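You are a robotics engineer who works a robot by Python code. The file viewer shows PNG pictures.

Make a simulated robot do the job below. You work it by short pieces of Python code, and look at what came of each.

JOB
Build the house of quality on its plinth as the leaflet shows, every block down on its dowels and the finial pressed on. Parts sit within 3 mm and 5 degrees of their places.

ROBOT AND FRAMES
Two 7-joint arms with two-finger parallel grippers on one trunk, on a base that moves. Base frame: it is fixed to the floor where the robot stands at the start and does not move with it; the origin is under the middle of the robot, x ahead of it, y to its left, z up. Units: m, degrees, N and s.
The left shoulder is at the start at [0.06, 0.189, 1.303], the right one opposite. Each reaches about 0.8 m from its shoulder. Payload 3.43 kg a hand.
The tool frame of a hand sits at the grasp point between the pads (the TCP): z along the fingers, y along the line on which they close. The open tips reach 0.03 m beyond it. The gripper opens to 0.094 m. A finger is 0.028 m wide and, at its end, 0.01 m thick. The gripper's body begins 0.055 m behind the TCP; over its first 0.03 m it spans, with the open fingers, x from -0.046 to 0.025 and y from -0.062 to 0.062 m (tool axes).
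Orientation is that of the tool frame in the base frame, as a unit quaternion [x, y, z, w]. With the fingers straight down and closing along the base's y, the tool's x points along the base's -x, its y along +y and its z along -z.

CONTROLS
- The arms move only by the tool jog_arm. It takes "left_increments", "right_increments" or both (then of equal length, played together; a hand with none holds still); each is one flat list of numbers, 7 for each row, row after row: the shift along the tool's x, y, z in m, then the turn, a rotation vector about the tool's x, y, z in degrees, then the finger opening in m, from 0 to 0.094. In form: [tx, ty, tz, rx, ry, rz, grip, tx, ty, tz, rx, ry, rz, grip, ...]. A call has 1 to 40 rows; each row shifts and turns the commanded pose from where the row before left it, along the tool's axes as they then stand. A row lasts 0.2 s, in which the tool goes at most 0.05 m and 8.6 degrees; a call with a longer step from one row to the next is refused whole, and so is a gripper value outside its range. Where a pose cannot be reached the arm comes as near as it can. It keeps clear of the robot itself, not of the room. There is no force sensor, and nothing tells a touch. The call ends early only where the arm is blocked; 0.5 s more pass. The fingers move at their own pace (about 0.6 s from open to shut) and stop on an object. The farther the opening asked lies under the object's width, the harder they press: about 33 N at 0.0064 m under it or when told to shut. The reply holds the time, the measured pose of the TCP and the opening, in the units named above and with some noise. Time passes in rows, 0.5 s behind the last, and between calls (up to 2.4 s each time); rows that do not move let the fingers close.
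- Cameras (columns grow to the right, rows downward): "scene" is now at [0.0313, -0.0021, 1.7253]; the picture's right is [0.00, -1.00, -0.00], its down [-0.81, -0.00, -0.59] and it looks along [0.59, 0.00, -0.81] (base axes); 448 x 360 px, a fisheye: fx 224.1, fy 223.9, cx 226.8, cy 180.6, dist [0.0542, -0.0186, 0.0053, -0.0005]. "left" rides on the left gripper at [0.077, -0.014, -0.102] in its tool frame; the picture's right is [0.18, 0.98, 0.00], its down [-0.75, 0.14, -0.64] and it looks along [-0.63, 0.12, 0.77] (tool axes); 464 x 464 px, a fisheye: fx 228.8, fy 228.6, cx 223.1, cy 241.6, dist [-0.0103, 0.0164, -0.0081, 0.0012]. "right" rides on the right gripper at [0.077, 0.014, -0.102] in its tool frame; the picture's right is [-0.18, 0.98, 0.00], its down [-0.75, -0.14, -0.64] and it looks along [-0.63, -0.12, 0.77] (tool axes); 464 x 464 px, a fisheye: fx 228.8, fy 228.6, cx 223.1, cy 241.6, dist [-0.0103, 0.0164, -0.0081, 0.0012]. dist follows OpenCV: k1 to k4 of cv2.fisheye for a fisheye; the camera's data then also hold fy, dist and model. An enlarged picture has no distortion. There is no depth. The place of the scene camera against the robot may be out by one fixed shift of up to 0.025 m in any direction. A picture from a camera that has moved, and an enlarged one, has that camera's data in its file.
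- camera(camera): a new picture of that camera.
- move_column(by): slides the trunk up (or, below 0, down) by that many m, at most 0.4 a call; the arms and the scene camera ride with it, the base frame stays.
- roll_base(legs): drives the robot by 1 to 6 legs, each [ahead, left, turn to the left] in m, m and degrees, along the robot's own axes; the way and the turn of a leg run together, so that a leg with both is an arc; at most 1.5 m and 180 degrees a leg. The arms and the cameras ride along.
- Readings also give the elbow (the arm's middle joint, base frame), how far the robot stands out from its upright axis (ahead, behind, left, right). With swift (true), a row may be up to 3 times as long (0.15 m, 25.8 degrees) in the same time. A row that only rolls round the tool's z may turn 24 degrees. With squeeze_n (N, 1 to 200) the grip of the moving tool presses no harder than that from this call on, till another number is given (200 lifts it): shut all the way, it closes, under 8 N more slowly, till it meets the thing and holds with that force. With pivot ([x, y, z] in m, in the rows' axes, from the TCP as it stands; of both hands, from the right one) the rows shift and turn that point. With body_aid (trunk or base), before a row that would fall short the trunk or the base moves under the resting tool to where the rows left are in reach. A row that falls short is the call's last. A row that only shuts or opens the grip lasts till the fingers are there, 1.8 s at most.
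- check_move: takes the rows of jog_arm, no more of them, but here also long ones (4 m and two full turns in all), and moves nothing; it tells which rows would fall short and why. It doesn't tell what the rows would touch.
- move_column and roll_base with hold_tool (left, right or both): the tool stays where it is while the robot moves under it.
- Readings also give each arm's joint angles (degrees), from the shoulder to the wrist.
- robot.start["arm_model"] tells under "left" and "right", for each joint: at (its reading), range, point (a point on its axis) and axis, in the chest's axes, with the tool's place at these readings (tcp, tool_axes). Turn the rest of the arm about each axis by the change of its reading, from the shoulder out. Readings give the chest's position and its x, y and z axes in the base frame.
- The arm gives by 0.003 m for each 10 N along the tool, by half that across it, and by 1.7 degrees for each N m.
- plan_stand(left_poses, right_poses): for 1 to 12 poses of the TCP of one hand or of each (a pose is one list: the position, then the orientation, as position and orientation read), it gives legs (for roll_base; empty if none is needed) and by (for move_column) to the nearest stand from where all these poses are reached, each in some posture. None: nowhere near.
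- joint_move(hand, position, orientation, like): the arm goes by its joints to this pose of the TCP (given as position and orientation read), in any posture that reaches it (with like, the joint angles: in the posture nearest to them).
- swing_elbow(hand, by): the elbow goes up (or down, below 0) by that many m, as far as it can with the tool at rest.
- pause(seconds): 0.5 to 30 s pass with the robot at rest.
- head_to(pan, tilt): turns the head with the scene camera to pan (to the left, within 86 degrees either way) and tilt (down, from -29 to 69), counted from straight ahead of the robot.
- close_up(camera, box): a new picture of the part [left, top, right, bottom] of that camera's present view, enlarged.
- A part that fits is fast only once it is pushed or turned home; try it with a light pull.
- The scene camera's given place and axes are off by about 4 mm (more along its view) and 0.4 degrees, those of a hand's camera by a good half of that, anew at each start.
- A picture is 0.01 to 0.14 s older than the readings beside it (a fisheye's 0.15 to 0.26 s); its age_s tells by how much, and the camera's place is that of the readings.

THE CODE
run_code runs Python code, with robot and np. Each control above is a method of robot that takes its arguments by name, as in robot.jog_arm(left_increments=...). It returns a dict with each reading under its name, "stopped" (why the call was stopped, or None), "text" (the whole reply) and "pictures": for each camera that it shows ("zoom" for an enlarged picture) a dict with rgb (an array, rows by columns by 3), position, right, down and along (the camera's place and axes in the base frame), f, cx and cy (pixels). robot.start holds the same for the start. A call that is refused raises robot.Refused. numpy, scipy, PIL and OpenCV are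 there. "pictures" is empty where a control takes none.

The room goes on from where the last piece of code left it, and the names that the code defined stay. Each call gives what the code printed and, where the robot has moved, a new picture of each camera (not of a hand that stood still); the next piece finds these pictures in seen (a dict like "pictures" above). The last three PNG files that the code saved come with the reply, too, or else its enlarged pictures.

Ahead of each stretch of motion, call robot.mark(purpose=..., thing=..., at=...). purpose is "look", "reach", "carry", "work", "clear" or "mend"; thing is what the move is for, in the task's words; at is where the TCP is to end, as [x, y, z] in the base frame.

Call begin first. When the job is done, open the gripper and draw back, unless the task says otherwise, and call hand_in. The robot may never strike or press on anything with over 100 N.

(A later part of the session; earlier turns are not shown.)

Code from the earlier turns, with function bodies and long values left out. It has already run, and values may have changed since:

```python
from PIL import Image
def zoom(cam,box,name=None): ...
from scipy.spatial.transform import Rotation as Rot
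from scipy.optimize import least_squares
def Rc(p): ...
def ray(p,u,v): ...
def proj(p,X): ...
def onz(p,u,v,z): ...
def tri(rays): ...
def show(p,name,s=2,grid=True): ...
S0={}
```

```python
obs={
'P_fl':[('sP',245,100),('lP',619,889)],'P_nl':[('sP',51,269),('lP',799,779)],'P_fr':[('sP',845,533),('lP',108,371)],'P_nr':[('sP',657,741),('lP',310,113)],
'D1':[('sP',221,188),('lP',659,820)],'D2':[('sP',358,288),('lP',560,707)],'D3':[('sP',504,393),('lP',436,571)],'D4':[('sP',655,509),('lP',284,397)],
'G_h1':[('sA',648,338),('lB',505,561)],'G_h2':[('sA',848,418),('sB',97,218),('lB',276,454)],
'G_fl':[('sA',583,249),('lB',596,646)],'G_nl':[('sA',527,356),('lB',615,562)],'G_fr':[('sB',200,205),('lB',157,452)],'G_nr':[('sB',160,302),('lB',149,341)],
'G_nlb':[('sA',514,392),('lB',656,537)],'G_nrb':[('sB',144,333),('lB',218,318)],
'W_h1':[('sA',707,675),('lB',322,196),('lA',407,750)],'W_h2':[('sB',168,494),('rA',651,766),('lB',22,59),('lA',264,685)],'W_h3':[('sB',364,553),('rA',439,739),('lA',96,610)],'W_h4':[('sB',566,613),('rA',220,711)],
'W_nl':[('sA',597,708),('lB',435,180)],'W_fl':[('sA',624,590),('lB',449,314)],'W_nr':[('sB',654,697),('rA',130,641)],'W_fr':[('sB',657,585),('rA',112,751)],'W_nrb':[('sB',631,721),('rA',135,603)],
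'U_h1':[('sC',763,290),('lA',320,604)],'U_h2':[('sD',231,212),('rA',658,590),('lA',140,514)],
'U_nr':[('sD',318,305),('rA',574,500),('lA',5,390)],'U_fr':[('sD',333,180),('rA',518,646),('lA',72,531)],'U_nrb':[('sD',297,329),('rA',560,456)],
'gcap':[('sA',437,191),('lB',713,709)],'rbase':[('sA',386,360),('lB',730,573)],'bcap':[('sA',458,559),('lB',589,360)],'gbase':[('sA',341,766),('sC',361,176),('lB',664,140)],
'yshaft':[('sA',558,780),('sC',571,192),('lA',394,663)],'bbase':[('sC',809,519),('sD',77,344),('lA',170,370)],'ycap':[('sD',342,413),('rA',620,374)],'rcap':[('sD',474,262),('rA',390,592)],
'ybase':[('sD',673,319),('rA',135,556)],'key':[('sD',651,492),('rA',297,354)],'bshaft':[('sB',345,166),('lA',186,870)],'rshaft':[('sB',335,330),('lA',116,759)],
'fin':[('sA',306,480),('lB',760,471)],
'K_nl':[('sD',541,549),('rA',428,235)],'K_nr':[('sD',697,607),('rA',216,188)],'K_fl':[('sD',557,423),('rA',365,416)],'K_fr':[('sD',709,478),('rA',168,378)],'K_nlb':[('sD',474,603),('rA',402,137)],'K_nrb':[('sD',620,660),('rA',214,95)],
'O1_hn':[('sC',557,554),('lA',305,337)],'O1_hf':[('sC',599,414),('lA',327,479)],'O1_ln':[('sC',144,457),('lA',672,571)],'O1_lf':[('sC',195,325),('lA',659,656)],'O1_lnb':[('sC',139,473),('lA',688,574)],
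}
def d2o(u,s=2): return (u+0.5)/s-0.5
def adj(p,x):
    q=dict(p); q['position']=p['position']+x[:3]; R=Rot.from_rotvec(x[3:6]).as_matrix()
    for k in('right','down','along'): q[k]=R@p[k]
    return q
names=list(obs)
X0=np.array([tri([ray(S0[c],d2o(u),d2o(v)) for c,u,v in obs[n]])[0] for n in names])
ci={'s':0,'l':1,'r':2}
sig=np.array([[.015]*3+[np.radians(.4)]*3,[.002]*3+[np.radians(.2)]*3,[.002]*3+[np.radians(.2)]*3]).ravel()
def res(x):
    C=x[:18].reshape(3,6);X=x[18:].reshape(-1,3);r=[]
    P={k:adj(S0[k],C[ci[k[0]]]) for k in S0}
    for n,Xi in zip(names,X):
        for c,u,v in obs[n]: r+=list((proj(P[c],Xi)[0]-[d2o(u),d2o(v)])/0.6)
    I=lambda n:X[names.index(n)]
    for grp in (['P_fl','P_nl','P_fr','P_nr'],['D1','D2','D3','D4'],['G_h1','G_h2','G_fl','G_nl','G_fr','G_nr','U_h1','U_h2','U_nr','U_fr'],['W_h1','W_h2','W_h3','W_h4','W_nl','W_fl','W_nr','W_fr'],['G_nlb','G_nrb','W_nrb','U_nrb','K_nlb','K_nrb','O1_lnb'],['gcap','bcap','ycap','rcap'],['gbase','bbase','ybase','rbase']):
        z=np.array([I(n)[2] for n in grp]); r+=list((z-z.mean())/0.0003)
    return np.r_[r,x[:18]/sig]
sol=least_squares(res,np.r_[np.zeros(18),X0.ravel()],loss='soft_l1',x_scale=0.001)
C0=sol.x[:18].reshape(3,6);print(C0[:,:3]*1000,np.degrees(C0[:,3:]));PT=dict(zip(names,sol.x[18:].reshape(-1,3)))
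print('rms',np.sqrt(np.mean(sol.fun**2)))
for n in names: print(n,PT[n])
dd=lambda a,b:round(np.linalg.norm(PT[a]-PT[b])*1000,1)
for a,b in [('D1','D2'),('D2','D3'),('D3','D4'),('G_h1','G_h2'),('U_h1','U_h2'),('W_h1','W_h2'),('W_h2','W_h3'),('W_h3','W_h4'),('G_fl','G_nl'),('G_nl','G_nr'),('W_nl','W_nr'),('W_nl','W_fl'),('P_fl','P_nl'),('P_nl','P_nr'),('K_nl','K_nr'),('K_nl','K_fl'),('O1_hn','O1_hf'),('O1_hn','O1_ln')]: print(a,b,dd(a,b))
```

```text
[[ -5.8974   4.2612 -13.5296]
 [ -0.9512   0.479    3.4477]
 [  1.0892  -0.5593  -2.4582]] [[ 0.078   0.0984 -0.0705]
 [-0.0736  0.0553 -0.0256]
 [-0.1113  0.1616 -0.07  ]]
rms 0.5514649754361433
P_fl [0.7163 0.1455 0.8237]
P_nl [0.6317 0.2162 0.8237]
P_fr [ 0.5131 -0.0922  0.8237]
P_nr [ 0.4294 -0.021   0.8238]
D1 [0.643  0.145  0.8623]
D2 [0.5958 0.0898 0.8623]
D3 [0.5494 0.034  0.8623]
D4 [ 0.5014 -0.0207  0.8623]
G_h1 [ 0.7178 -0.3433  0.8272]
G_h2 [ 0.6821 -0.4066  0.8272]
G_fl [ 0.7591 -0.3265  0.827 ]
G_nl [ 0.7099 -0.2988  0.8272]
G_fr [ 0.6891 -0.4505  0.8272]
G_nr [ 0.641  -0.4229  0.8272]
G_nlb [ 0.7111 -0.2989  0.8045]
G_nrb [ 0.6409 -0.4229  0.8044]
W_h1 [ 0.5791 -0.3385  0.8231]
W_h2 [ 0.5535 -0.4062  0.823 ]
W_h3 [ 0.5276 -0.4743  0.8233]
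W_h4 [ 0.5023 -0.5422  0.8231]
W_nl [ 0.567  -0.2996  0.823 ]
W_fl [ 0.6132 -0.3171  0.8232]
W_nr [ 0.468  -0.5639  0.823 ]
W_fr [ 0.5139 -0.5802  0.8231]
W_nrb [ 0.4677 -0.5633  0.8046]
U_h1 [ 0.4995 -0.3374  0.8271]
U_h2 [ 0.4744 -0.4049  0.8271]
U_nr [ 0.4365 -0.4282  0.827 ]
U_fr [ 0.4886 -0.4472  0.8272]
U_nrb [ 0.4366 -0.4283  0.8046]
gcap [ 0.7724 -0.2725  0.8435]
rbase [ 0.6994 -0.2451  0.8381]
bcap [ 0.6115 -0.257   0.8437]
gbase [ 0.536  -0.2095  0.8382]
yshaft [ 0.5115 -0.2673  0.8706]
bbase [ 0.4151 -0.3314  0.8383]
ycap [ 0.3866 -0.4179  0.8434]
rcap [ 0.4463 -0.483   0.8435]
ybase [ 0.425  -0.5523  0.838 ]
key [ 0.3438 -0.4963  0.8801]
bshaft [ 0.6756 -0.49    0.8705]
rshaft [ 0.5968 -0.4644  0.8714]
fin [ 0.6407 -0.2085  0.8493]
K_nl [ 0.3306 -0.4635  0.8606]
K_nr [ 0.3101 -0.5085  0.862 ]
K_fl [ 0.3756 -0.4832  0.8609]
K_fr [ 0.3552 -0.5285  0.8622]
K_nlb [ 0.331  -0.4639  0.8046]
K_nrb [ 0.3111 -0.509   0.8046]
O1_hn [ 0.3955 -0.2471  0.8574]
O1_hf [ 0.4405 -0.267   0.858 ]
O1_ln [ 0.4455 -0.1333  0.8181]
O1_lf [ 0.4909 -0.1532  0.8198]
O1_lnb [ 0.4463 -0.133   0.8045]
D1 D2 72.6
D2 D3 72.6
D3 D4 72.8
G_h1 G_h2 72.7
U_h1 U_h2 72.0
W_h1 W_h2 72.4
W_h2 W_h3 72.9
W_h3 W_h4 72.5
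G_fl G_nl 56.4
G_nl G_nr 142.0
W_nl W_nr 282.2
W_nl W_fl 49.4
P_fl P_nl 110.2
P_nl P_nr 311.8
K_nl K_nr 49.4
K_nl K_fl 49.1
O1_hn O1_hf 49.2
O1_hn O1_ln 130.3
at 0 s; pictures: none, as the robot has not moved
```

```python
A0={k:adj(S0[k],C0[ci[k[0]]]) for k in S0}
def oz(k,u,v,z): return onz(A0[k],d2o(u),d2o(v),z)
a_=np.array([np.cos(np.radians(-20.6)),np.sin(np.radians(-20.6)),0]);l_=np.array([-a_[1],a_[0],0])
for k,u,v in [('sP',0,640),('sP',830,896),('sD',0,670),('sD',590,838),('sC',0,682),('lP',330,0),('lP',928,435)]:
    X=oz(k,u,v,0.80);print(k,X,X@a_,X@l_)
PT['gshaft']=oz('sB',752,237,0.8708)
PT['O2_h1']=oz('sB',524,404,0.8577);PT['O2_h2']=oz('sB',655,407,0.8577);PT['O2_l1']=oz('sB',397,203,0.819);PT['O2_l2']=oz('sB',521,205,0.819)
for n in ['gshaft','O2_h1','O2_h2','O2_l1','O2_l2']: print(n,PT[n])
def Rdown(psi,tilt=0):
    return Rot.from_euler('z',psi,degrees=True)*Rot.from_euler('y',180-tilt,degrees=True)
def pose(p,psi,tilt=0): return list(map(float,p))+list(map(float,Rdown(psi,tilt).as_quat()))
print(Rdown(0).as_matrix(),Rdown(0,20).as_matrix())
def xy(n,z): return [PT[n][0],PT[n][1],z]
for tilt in (0,15):
    ps=[pose(xy('D1',0.86),49.5,tilt),pose(xy('D1',1.05),49.5,tilt),pose(xy('D4',0.86),49.5,tilt),pose(xy('gcap',0.84),0,tilt),pose(xy('gshaft',0.85),-30,tilt),pose(xy('key',0.85),69,tilt),pose(xy('bshaft',0.85),-20,tilt),pose([0.573,0.062,1.12],49.5,tilt)]
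    r=robot.plan_stand(right_poses=ps); print(tilt,r.get('text'))
    r=robot.plan_stand(left_poses=ps); print(tilt,'L',r.get('text'))
show(zoom('right',[260,0,400,100]),'a.png')
show(zoom('scene',[150,200,350,330]),'b.png')
```

```text
sP [0.481  0.2216 0.8   ] 0.3723350440485638 0.37663783084042435
sP [ 0.382  -0.0813  0.8   ] 0.3861432520070345 0.058316582952182575
sD [ 0.309  -0.2918  0.8   ] 0.3919336249573326 -0.1643974275415409
sD [ 0.2521 -0.4817  0.8   ] 0.4054477225565117 -0.36219974845691855
sC [ 0.3785 -0.0851  0.8   ] 0.3842234134514427 0.05346563912390603
lP [ 0.4015 -0.02    0.8   ] 0.38290709115563953 0.12255475239474255
lP [0.4815 0.2191 0.8   ] 0.3736449897731023 0.3745565582464703
gshaft [ 0.6403 -0.6377  0.8708]
O2_h1 [ 0.5722 -0.5339  0.8577]
O2_h2 [ 0.5708 -0.5826  0.8577]
O2_l1 [ 0.696  -0.5364  0.819 ]
O2_l2 [ 0.6948 -0.5874  0.819 ]
[[-1.  0.  0.]
 [ 0.  1.  0.]
 [-0.  0. -1.]] [[-0.9397  0.      0.342 ]
 [ 0.      1.      0.    ]
 [-0.342   0.     -0.9397]]
0 legs: None
by: None
0 L legs: None
by: None
15 legs: [[0.075, -0.075, 0.0], [0.0, 0.0, 30.0]]
by: -0.2
15 L legs: None
by: None
at 0 s; pictures: scene, a.png, b.png
```

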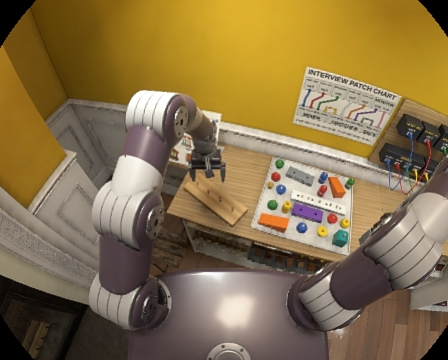

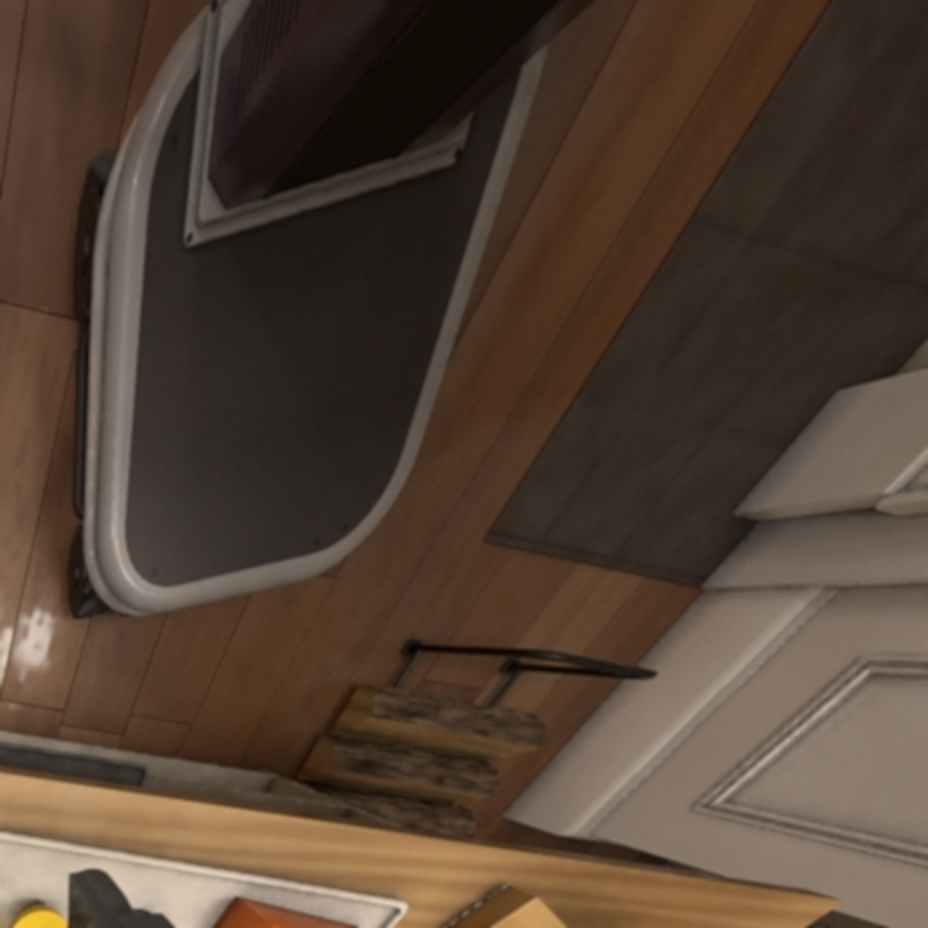

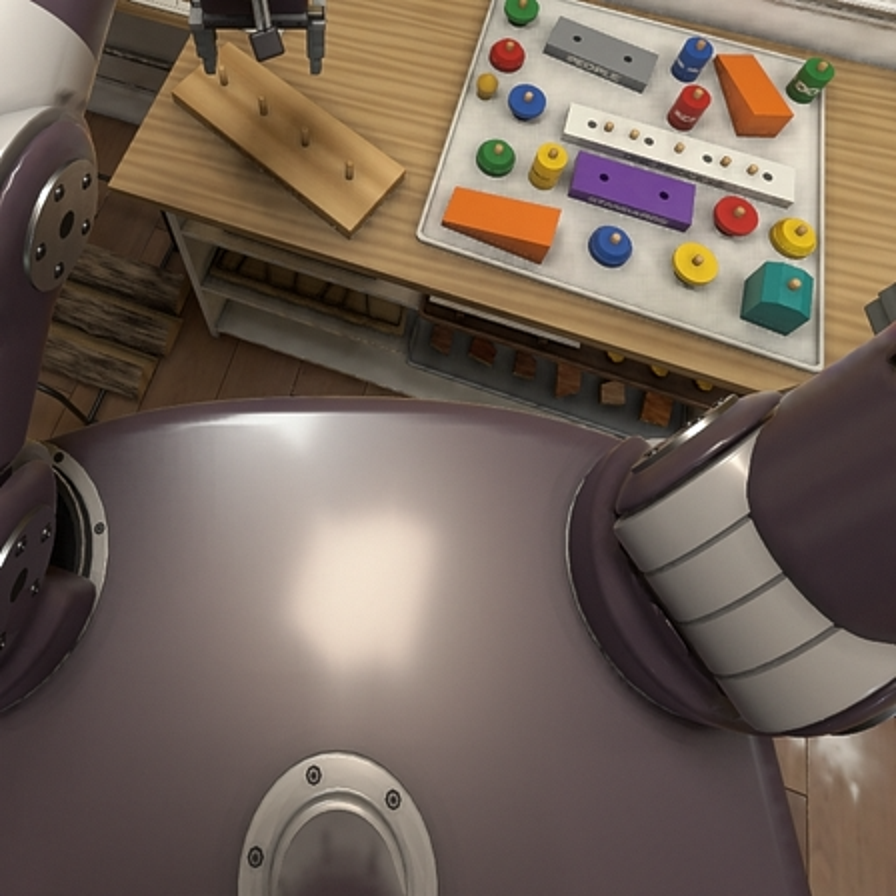

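```python
AM=robot.start['arm_model']
def fk(side,q,allp=False):
    m=AM[side];R=np.eye(3);t=np.zeros(3);pts=[]
    for a,pnt,ax,qi in zip(m['at'],m['point'],m['axis'],q):
        pnt=np.array(pnt);ax=np.array(ax)/np.linalg.norm(ax)
        pts.append(R@pnt+t)
        Ri=Rot.from_rotvec(ax*np.radians(qi-a)).as_matrix()
        t=t+R@(pnt-Ri@pnt);R=R@Ri
    T=R@np.array(m['tcp'])+t;RT=R@np.array(m['tool_axes']).T
    return (T,RT,np.array(pts)) if allp else (T,RT)
# planar reach
rows=[]
for tilt in (0,10,20):
    P=[]
    for j2 in np.arange(-16,154,3):
        for j3 in np.arange(-24,94,6):
            for j6 in (53,40,20,0,-20,-40):
                j4=180-tilt-j2-j3-j6
                if 4<=j4<=145:
                    T,_=fk('right',[0,j2,j3,j4,0,j6,0]);P.append([T[0]-0.058,T[2]])
    P=np.array(P)
    print(tilt,[(round(z,2),round(P[abs(P[:,1]-z)<0.008,0].min(),2),round(P[abs(P[:,1]-z)<0.008,0].max(),3)) for z in np.arange(-0.55,0.01,0.05)])
S0['rBase']=zoom('right',[270,0,390,100]); show(S0['rBase'],'a.png')
S0['lBase']=zoom('left',[165,0,290,70]); show(S0['lBase'],'b.png')
```

```text
Traceback (most recent call last):
  File "code9", line 23, in <module>
    print(tilt,[(round(z,2),round(P[abs(P[:,1]-z)<0.008,0].min(),2),round(P[abs(P[:,1]-z)<0.008,0].max(),3)) for z in np.arange(-0.55,0.01,0.05)])
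                                  ~~~~~~~~~~~~~~~~~~~~~~~~~~~~^^
ValueError: zero-size array to reduction operation minimum which has no identity
at 0 s; pictures: none, as the robot has not moved
```

```python
RE={}
for tilt in (0,10,20):
    P=[]
    for j2 in np.arange(-16,154,3):
        for j3 in np.arange(-24,94,6):
            for j6 in (53,40,20,0,-20,-40):
                j4=180-tilt-j2-j3-j6
                if 4<=j4<=145:
                    T,_=fk('right',[0,j2,j3,j4,0,j6,0]);P.append([T[0]-0.058,T[2]])
    P=np.array(P);RE[tilt]=P
    print('tilt',tilt)
    for z in np.arange(-0.55,0.01,0.05):
        m=abs(P[:,1]-z)<0.008
        if m.any(): print('  %.2f %.2f %.3f'%(z,P[m,0].min(),P[m,0].max()))
S0['rBase']=zoom('right',[270,0,390,100]); show(S0['rBase'],'a.png')
S0['lBase']=zoom('left',[165,0,290,70]); show(S0['lBase'],'b.png')
```

```text
tilt 0
  -0.55 0.02 0.482
  -0.50 0.04 0.518
  -0.45 0.05 0.539
  -0.40 0.05 0.553
  -0.35 0.03 0.559
  -0.30 0.00 0.556
  -0.25 0.05 0.546
  -0.20 0.14 0.529
  -0.15 0.17 0.494
  -0.10 0.24 0.449
  -0.05 0.28 0.379
tilt 10
  -0.55 0.11 0.519
  -0.50 0.13 0.546
  -0.45 0.13 0.574
  -0.40 0.13 0.595
  -0.35 0.10 0.608
  -0.30 0.06 0.614
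  -0.25 0.12 0.612
  -0.20 0.19 0.602
  -0.15 0.27 0.584
  -0.10 0.21 0.550
  -0.05 0.28 0.504
  0.00 0.32 0.434
tilt 20
  -0.55 0.19 0.543
  -0.50 0.21 0.575
  -0.45 0.21 0.603
  -0.40 0.20 0.624
  -0.35 0.18 0.641
  -0.30 0.13 0.655
  -0.25 0.12 0.660
  -0.20 0.19 0.658
  -0.15 0.24 0.648
  -0.10 0.33 0.631
  -0.05 0.28 0.596
  0.00 0.35 0.563
at 0 s; pictures: a.png, b.png
```

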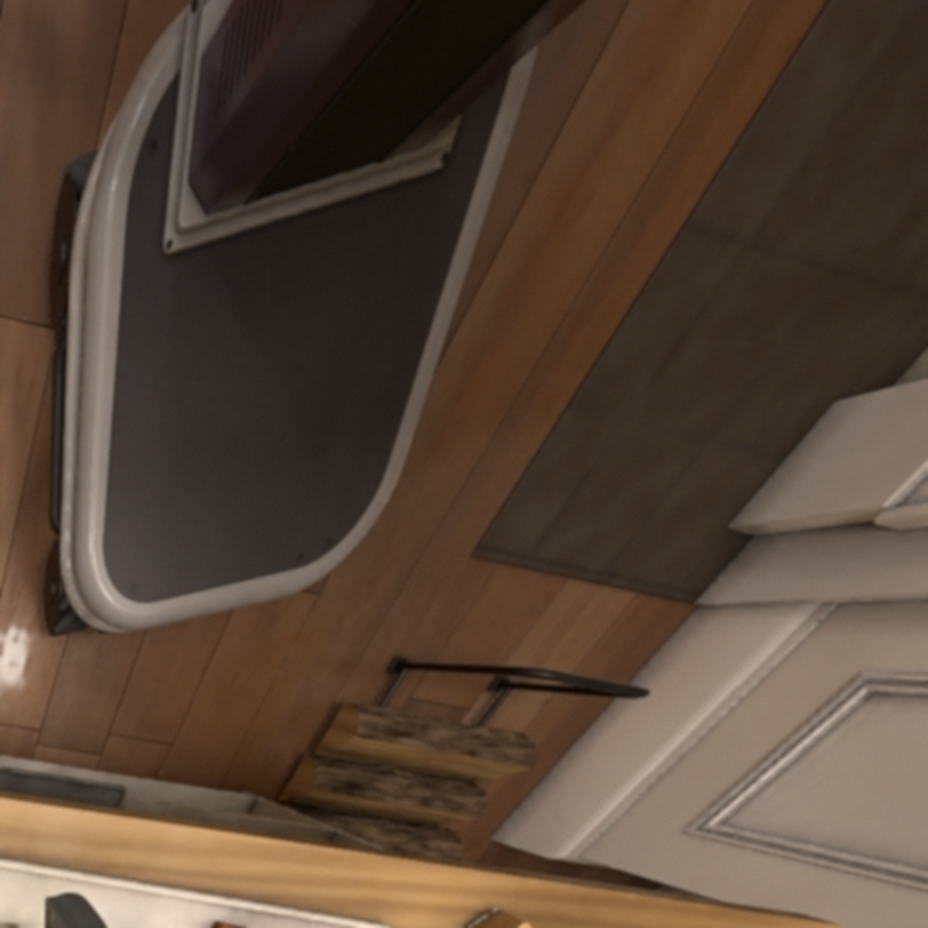

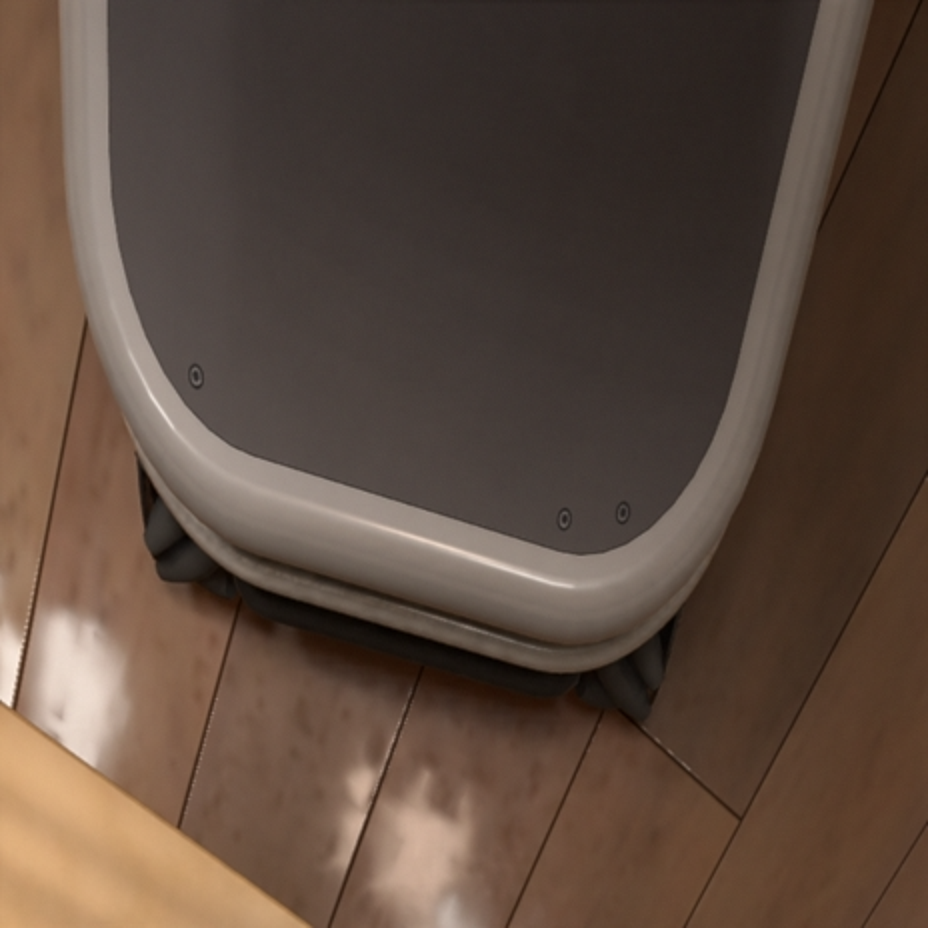

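```python
A0={k:adj(S0[k],C0[ci[k[0]]]) for k in S0}
for (u1,v1),(u2,v2) in [((133,588),(196,376)),((299,556),(564,519)),((330,542),(623,513))]:
    print(tri([ray(A0['rBase'],d2o(u1),d2o(v1)),ray(A0['lBase'],d2o(u2),d2o(v2))]))
for k,u,v,z in [('lBase',165,580,0.06),('lBase',645,720,0.06),('lBase',400,655,0.08),('lBase',400,585,0.25),('lBase',62,100,0.25),('lBase',850,100,0.25),('rBase',52,632,0.06),('rBase',52,450,0.08),('rBase',55,200,0.06)]:
    print(k,u,v,oz(k,u,v,z))
S0['sU']=zoom('scene',[180,220,330,290]); show(S0['sU'],'a.png')
S0['rU']=zoom('right',[120,70,340,190]); show(S0['rU'],'b.png')
```

```text
(array([ 0.1777, -0.1262,  0.2344]), [0.0006939910206695766, 0.000693991020669471])
(array([0.187 , 0.0946, 0.2329]), [0.0006236798791906541, 0.0006236798791907347])
(array([0.1798, 0.1286, 0.2374]), [0.0010175764323343062, 0.0010175764323342744])
lBase 165 580 [ 0.223 -0.179  0.06 ]
lBase 645 720 [0.2237 0.1903 0.06  ]
lBase 400 655 [ 0.2301 -0.0021  0.08  ]
lBase 400 585 [0.2331 0.0022 0.25  ]
lBase 62 100 [ 0.1115 -0.1926  0.25  ]
lBase 850 100 [0.0377 0.2017 0.25  ]
rBase 52 632 [ 0.2126 -0.1926  0.06  ]
rBase 52 450 [ 0.0046 -0.2041  0.08  ]
rBase 55 200 [-0.1999 -0.2016  0.06  ]
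at 0 s; pictures: a.png, b.png
```

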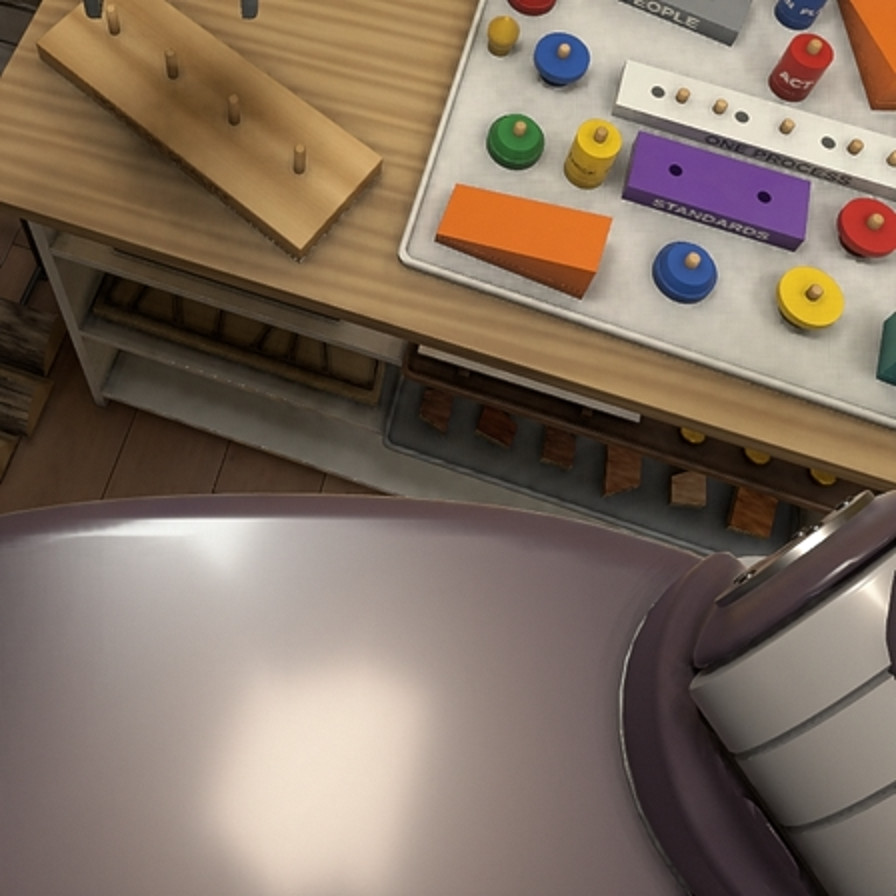

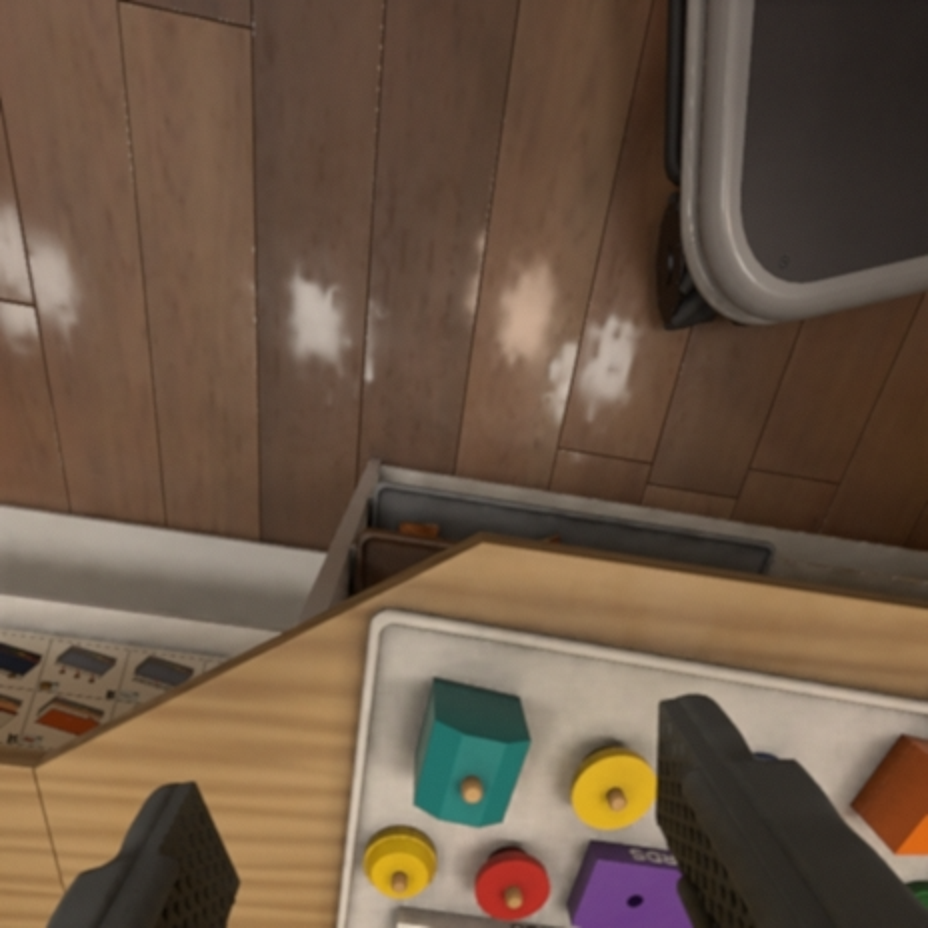

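```python
A0={k:adj(S0[k],C0[ci[k[0]]]) for k in S0}
a_=np.array([np.cos(np.radians(-18)),np.sin(np.radians(-18)),0]);l_=np.array([-a_[1],a_[0],0])
def al(X): return np.round([X@a_,X@l_,X[2]],3)
for k,u,v in [('sU',103,405),('sU',390,493),('rU',375,460),('rU',600,497),('rU',900,545)]:
    print(k,u,v,[al(oz(k,u,v,z)) for z in (0,0.05,0.1)])
print('tray corner under table',al(tri([ray(A0['sU'],d2o(386),d2o(445)),ray(A0['rU'],d2o(773),d2o(543))])[0]))
for k,u,v in [('sP',0,640),('sP',830,896),('sD',590,838),('rU',483,535),('rU',40,765),('sA',0,15),('sA',896,225),('sB',896,230),('sA',345,115)]:
    print(k,u,v,al(oz(k,u,v,0.80)))
S0['sW']=zoom('scene',[190,90,330,180]); show(S0['sW'],'a.png')
S0['rL']=zoom('right',[404,262,450,310]); show(S0['rL'],'b.png')
S0['lL']=zoom('left',[170,225,300,300]); show(S0['lL'],'c.png')
```

```text
sU 103 405 [array([0.461, 0.408, 0.   ]), array([0.448, 0.396, 0.05 ]), array([0.435, 0.385, 0.1  ])]
sU 390 493 [array([ 0.471, -0.015,  0.   ]), array([ 0.458, -0.015,  0.05 ]), array([ 0.445, -0.014,  0.1  ])]
rU 375 460 [array([ 0.457, -0.469,  0.   ]), array([ 0.45 , -0.467,  0.05 ]), array([ 0.444, -0.464,  0.1  ])]
rU 600 497 [array([ 0.461, -0.134,  0.   ]), array([ 0.454, -0.146,  0.05 ]), array([ 0.448, -0.158,  0.1  ])]
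rU 900 545 [array([0.465, 0.342, 0.   ]), array([0.458, 0.311, 0.05 ]), array([0.452, 0.279, 0.1  ])]
tray corner under table [0.443 0.007 0.299]
sP 0 640 [0.389 0.359 0.8  ]
sP 830 896 [0.388 0.041 0.8  ]
sD 590 838 [ 0.389 -0.38   0.8  ]
rU 483 535 [ 0.381 -0.373  0.8  ]
rU 40 765 [ 0.539 -0.62   0.8  ]
sA 0 15 [0.898 0.16  0.8  ]
sA 896 225 [ 0.896 -0.19   0.8  ]
sB 896 230 [ 0.894 -0.501  0.8  ]
sA 345 115 [0.887 0.019 0.8  ]
at 0 s; pictures: a.png, b.png, c.png
```

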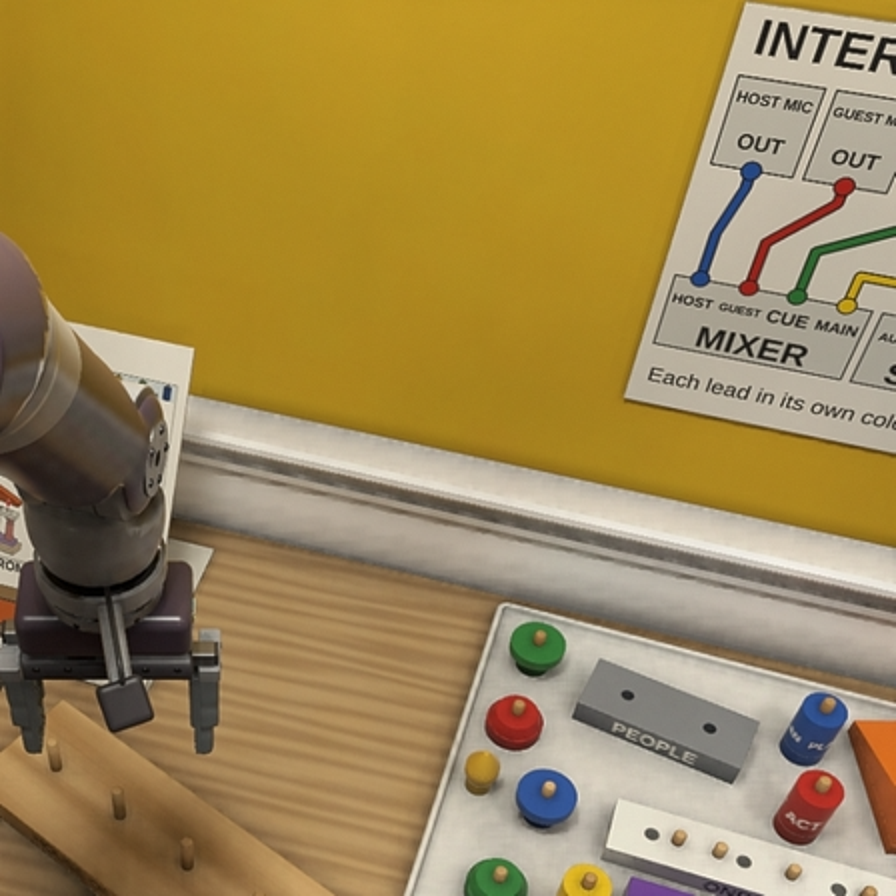

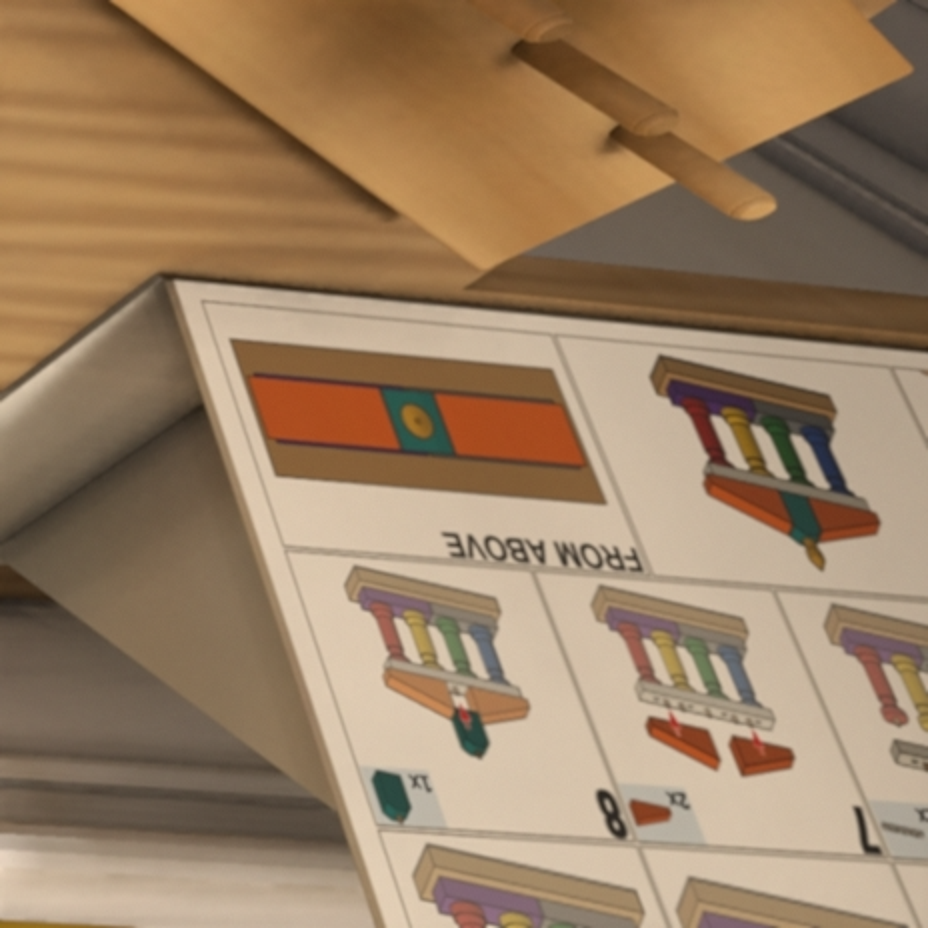

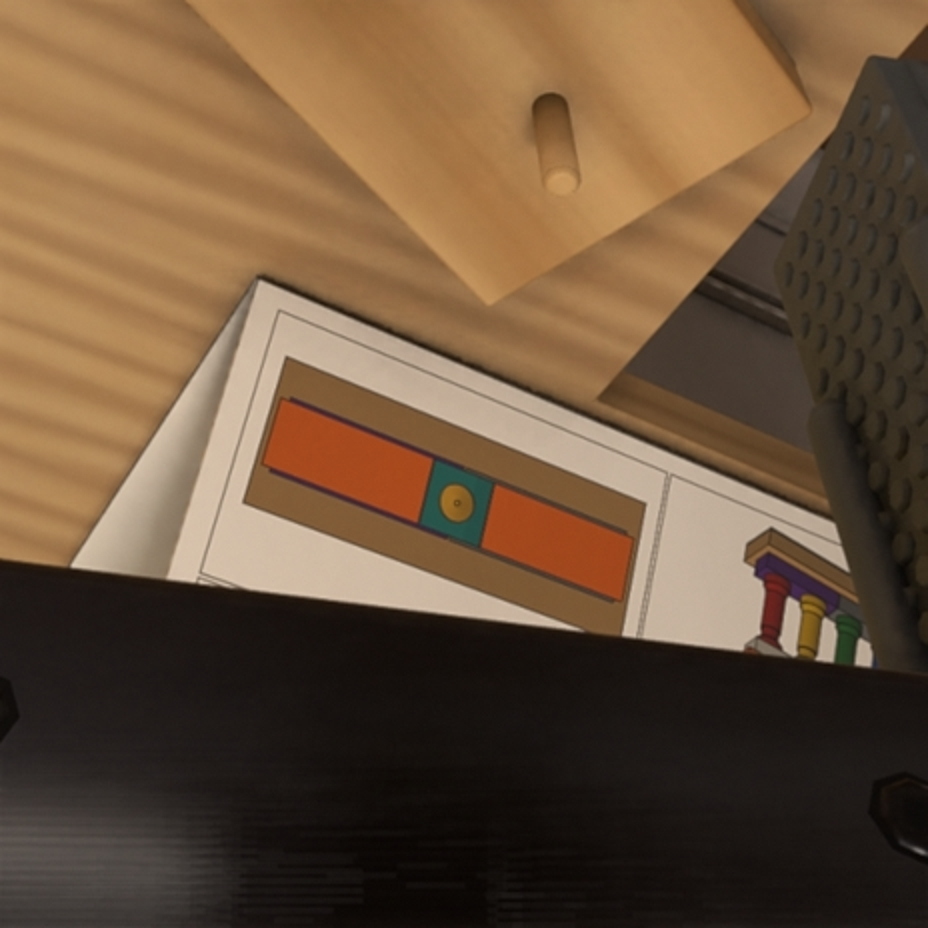

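```python
S0['sF']=zoom('scene',[186,146,228,188]); show(S0['sF'],'a.png')
A0={k:adj(S0[k],C0[ci[k[0]]]) for k in S0}
def onplane(p,u,v,n,P0):
    o,d=ray(p,u,v); n=np.array(n,float); return o+d*((P0-o)@n)/(d@n)
T=np.array(robot.start['left_position'])
for nm,u,v in [('tipLin',200,211),('tipLout',170,209),('stepLin',157,155),('stepLout',140,152),('topLout',122,62),('topLin',190,62),('tipRin',523,211),('tipRout',557,209),('stepR',570,152),('topRout',571,62),('topRin',513,62)]:
    print(nm,(onplane(A0['sP'],d2o(u),d2o(v),[1,0,0],T-[0.012,0,0])-T)*1000)
def wid(k,u1,v1,u2,v2,X):
    p=A0[k];n=np.array(X)-p['position']
    return np.linalg.norm(onplane(p,d2o(u1),d2o(v1),n,X)-onplane(p,d2o(u2),d2o(v2),n,X))*1000
print('cap',wid('sA',378,585,527,587,PT['bcap']-[0,0,.012]),'base',wid('sA',253,808,407,815,PT['gbase']-[0,0,.025]),'shaft',wid('sC',505,200,622,216,PT['yshaft']-[0,0,.012]),'fin',wid('sA',254,514,340,520,PT['fin']-[0,0,.02]))
print('dowel',wid('lP',272,386,297,407,PT['D4']),wid('sP',641,520,669,520,PT['D4']),'hole',wid('sA',632,335,665,341,PT['G_h1']),'holeW',wid('sA',689,672,726,678,PT['W_h1']),'dowelW',wid('sA',756,682,790,690,PT['W_h1']))
S0['sFin']=zoom('scene',[260,176,280,196]); show(S0['sFin'],'b.png')
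S0['lFin']=zoom('left',[60,174,88,202]); show(S0['lFin'],'c.png')
for i in range(4):
    r=robot.camera(camera='right'); p=r['pictures']['right']; print(r.get('right_position'),r.get('right_orientation'),p['position'],p['along'],r.get('time_s'))
print(r.keys())
```

```text
tipLin [-12.      49.8625 -26.5897]
tipLout [-12.      58.6739 -25.5424]
stepLin [-12.      59.0377   1.3517]
stepLout [-12.      63.7658   2.8154]
topLout [-12.      63.1113  44.426 ]
topLin [-12.      44.2874  44.3774]
tipRin [-12.     -46.4011 -26.8372]
tipRout [-12.     -56.545  -25.8386]
stepR [-12.     -60.6131   2.4951]
topRout [-12.     -61.1801  44.1052]
topRin [-12.     -45.1249  44.1466]
cap 48.546254783587386 base 49.2051212905945 shaft 36.13100399054036 fin 28.895608764364358
dowel 9.256051982062235 9.983898780450307 hole 11.465603608947088 holeW 11.78960937959926 dowelW 10.846471518564492
None None [ 0.1663 -0.484   1.1843] [ 0.6308 -0.1186 -0.7668] None
None None [ 0.1663 -0.484   1.1843] [ 0.6308 -0.1186 -0.7668] None
None None [ 0.1663 -0.484   1.1843] [ 0.6308 -0.1186 -0.7668] None
None None [ 0.1663 -0.484   1.1843] [ 0.6308 -0.1186 -0.7668] None
dict_keys(['stopped', 'text', 'taken', 'pictures'])
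at 0 s; pictures: a.png, b.png, c.png
```

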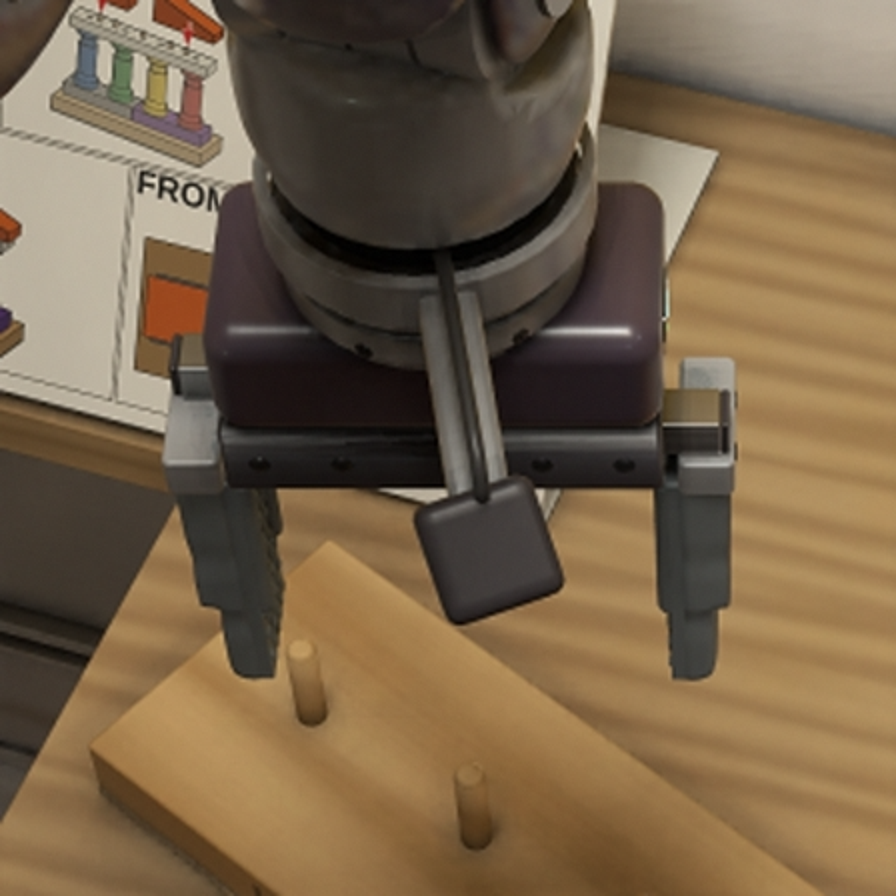

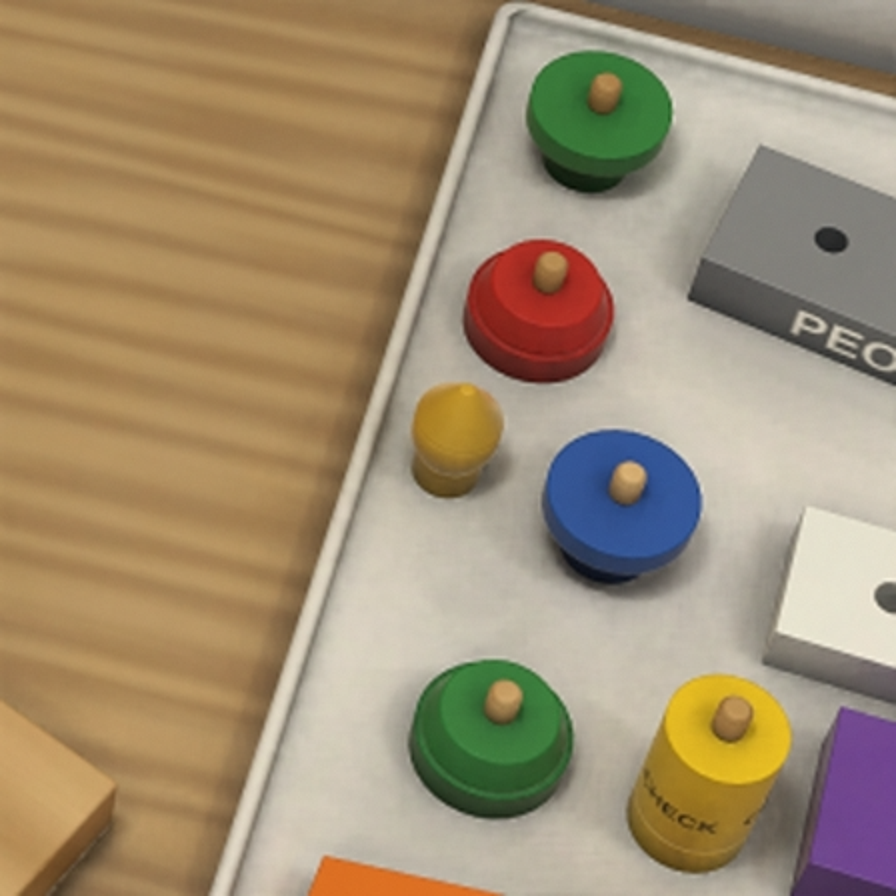

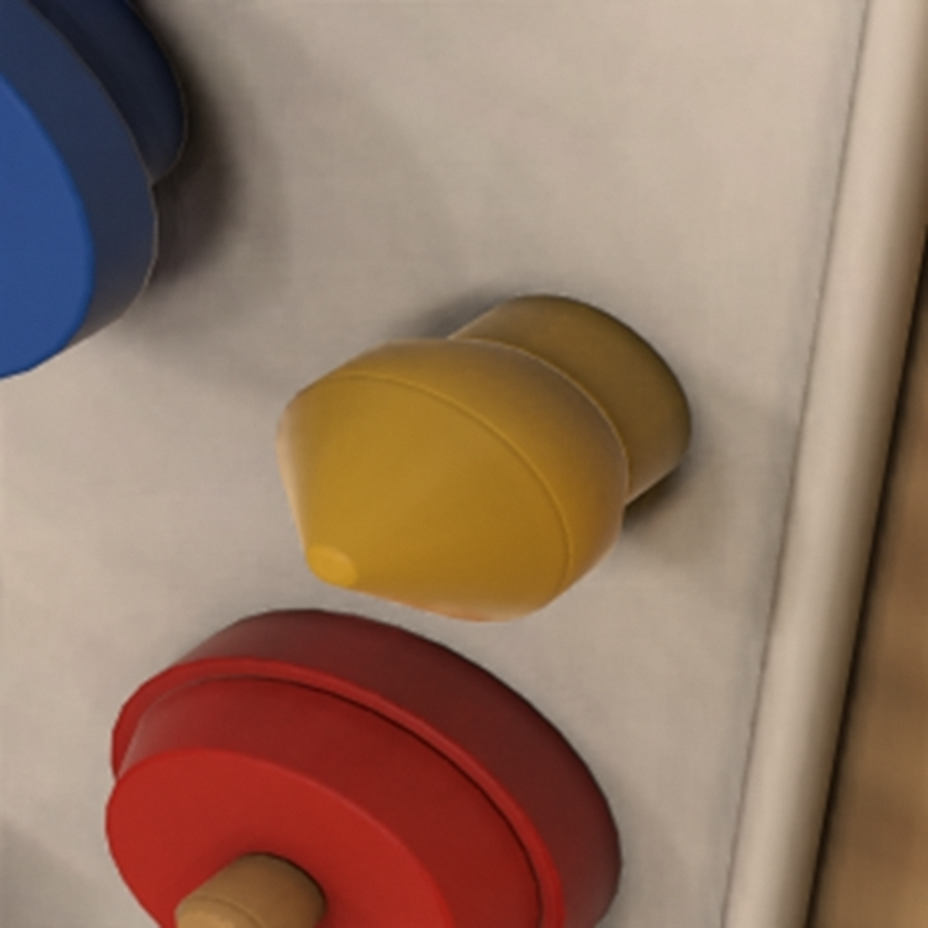

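```python
th=np.radians(40);V=np.array([[np.sin(th),-(1-np.cos(th))],[1-np.cos(th),np.sin(th)]])/th
leg=np.linalg.solve(V,np.array([0.113,-0.099])-[-0.0034,0.0003]);print(leg)
robot.mark(purpose='reach',thing='grey foundation block (stand within reach of tray and plinth)',at=[0.62,-0.32,1.08])
r=robot.roll_base(legs=[[float(leg[0]),float(leg[1]),40.0]])
print(r['text'])
r=robot.head_to(pan=-45,tilt=60)
print(r['text'])
LAST=r
```

```text
[ 0.077  -0.1359]
time_s: 2.4
left_position: [0.4572, 0.2798, 1.08]
left_orientation: [-0.343, 0.939, 0.001, -0.002]
left_gripper_width: 0.0938
left_joint angles: [-14.8, 48.6, 3.3, 89.9, 0.0, 38.2, 14.8]
left_elbow: [0.2779, 0.1972, 1.4809]
right_position: [0.6214, -0.3214, 1.0816]
right_orientation: [-0.343, 0.939, 0.0, -0.001]
right_gripper_width: 0.0939
right_joint angles: [59.4, 24.5, 27.2, 103.5, 0.0, 24.8, -59.3]
right_elbow: [0.4816, -0.2768, 1.5193]
trunk travel left (down, up): [-0.875, 0.115]
robot x, y, heading: [0.1185, -0.0996, 40.3]
stands out: [0.556, 0.255, 0.268, 0.559]
chest position: [0.1177, -0.099, 1.303]
chest axes: [[0.7654, 0.6436, -0.0008], [-0.6436, 0.7654, 0.0008], [0.0011, -0.0001, 1.0]]
head pan, tilt: [0.1, 53.9]
time_s: 3.9
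left_position: [0.4591, 0.2808, 1.082]
left_orientation: [-0.342, 0.94, 0.0, -0.001]
left_gripper_width: 0.0938
left_joint angles: [-14.8, 48.7, 3.3, 89.8, -0.1, 38.3, 14.9]
left_elbow: [0.2783, 0.1996, 1.477]
right_position: [0.6223, -0.3224, 1.0823]
right_orientation: [-0.342, 0.94, 0.001, -0.001]
right_gripper_width: 0.0939
right_joint angles: [59.3, 24.5, 27.2, 103.4, 0.0, 24.8, -59.3]
right_elbow: [0.4838, -0.274, 1.5155]
trunk travel left (down, up): [-0.875, 0.115]
robot x, y, heading: [0.1184, -0.0995, 40.2]
stands out: [0.557, 0.255, 0.267, 0.559]
chest position: [0.1172, -0.0992, 1.3023]
chest axes: [[0.7657, 0.6432, -0.0015], [-0.6432, 0.7657, 0.0013], [0.002, 0.0, 1.0]]
head pan, tilt: [-44.9, 59.9]
at 4 s; pictures: scene, right, left
```

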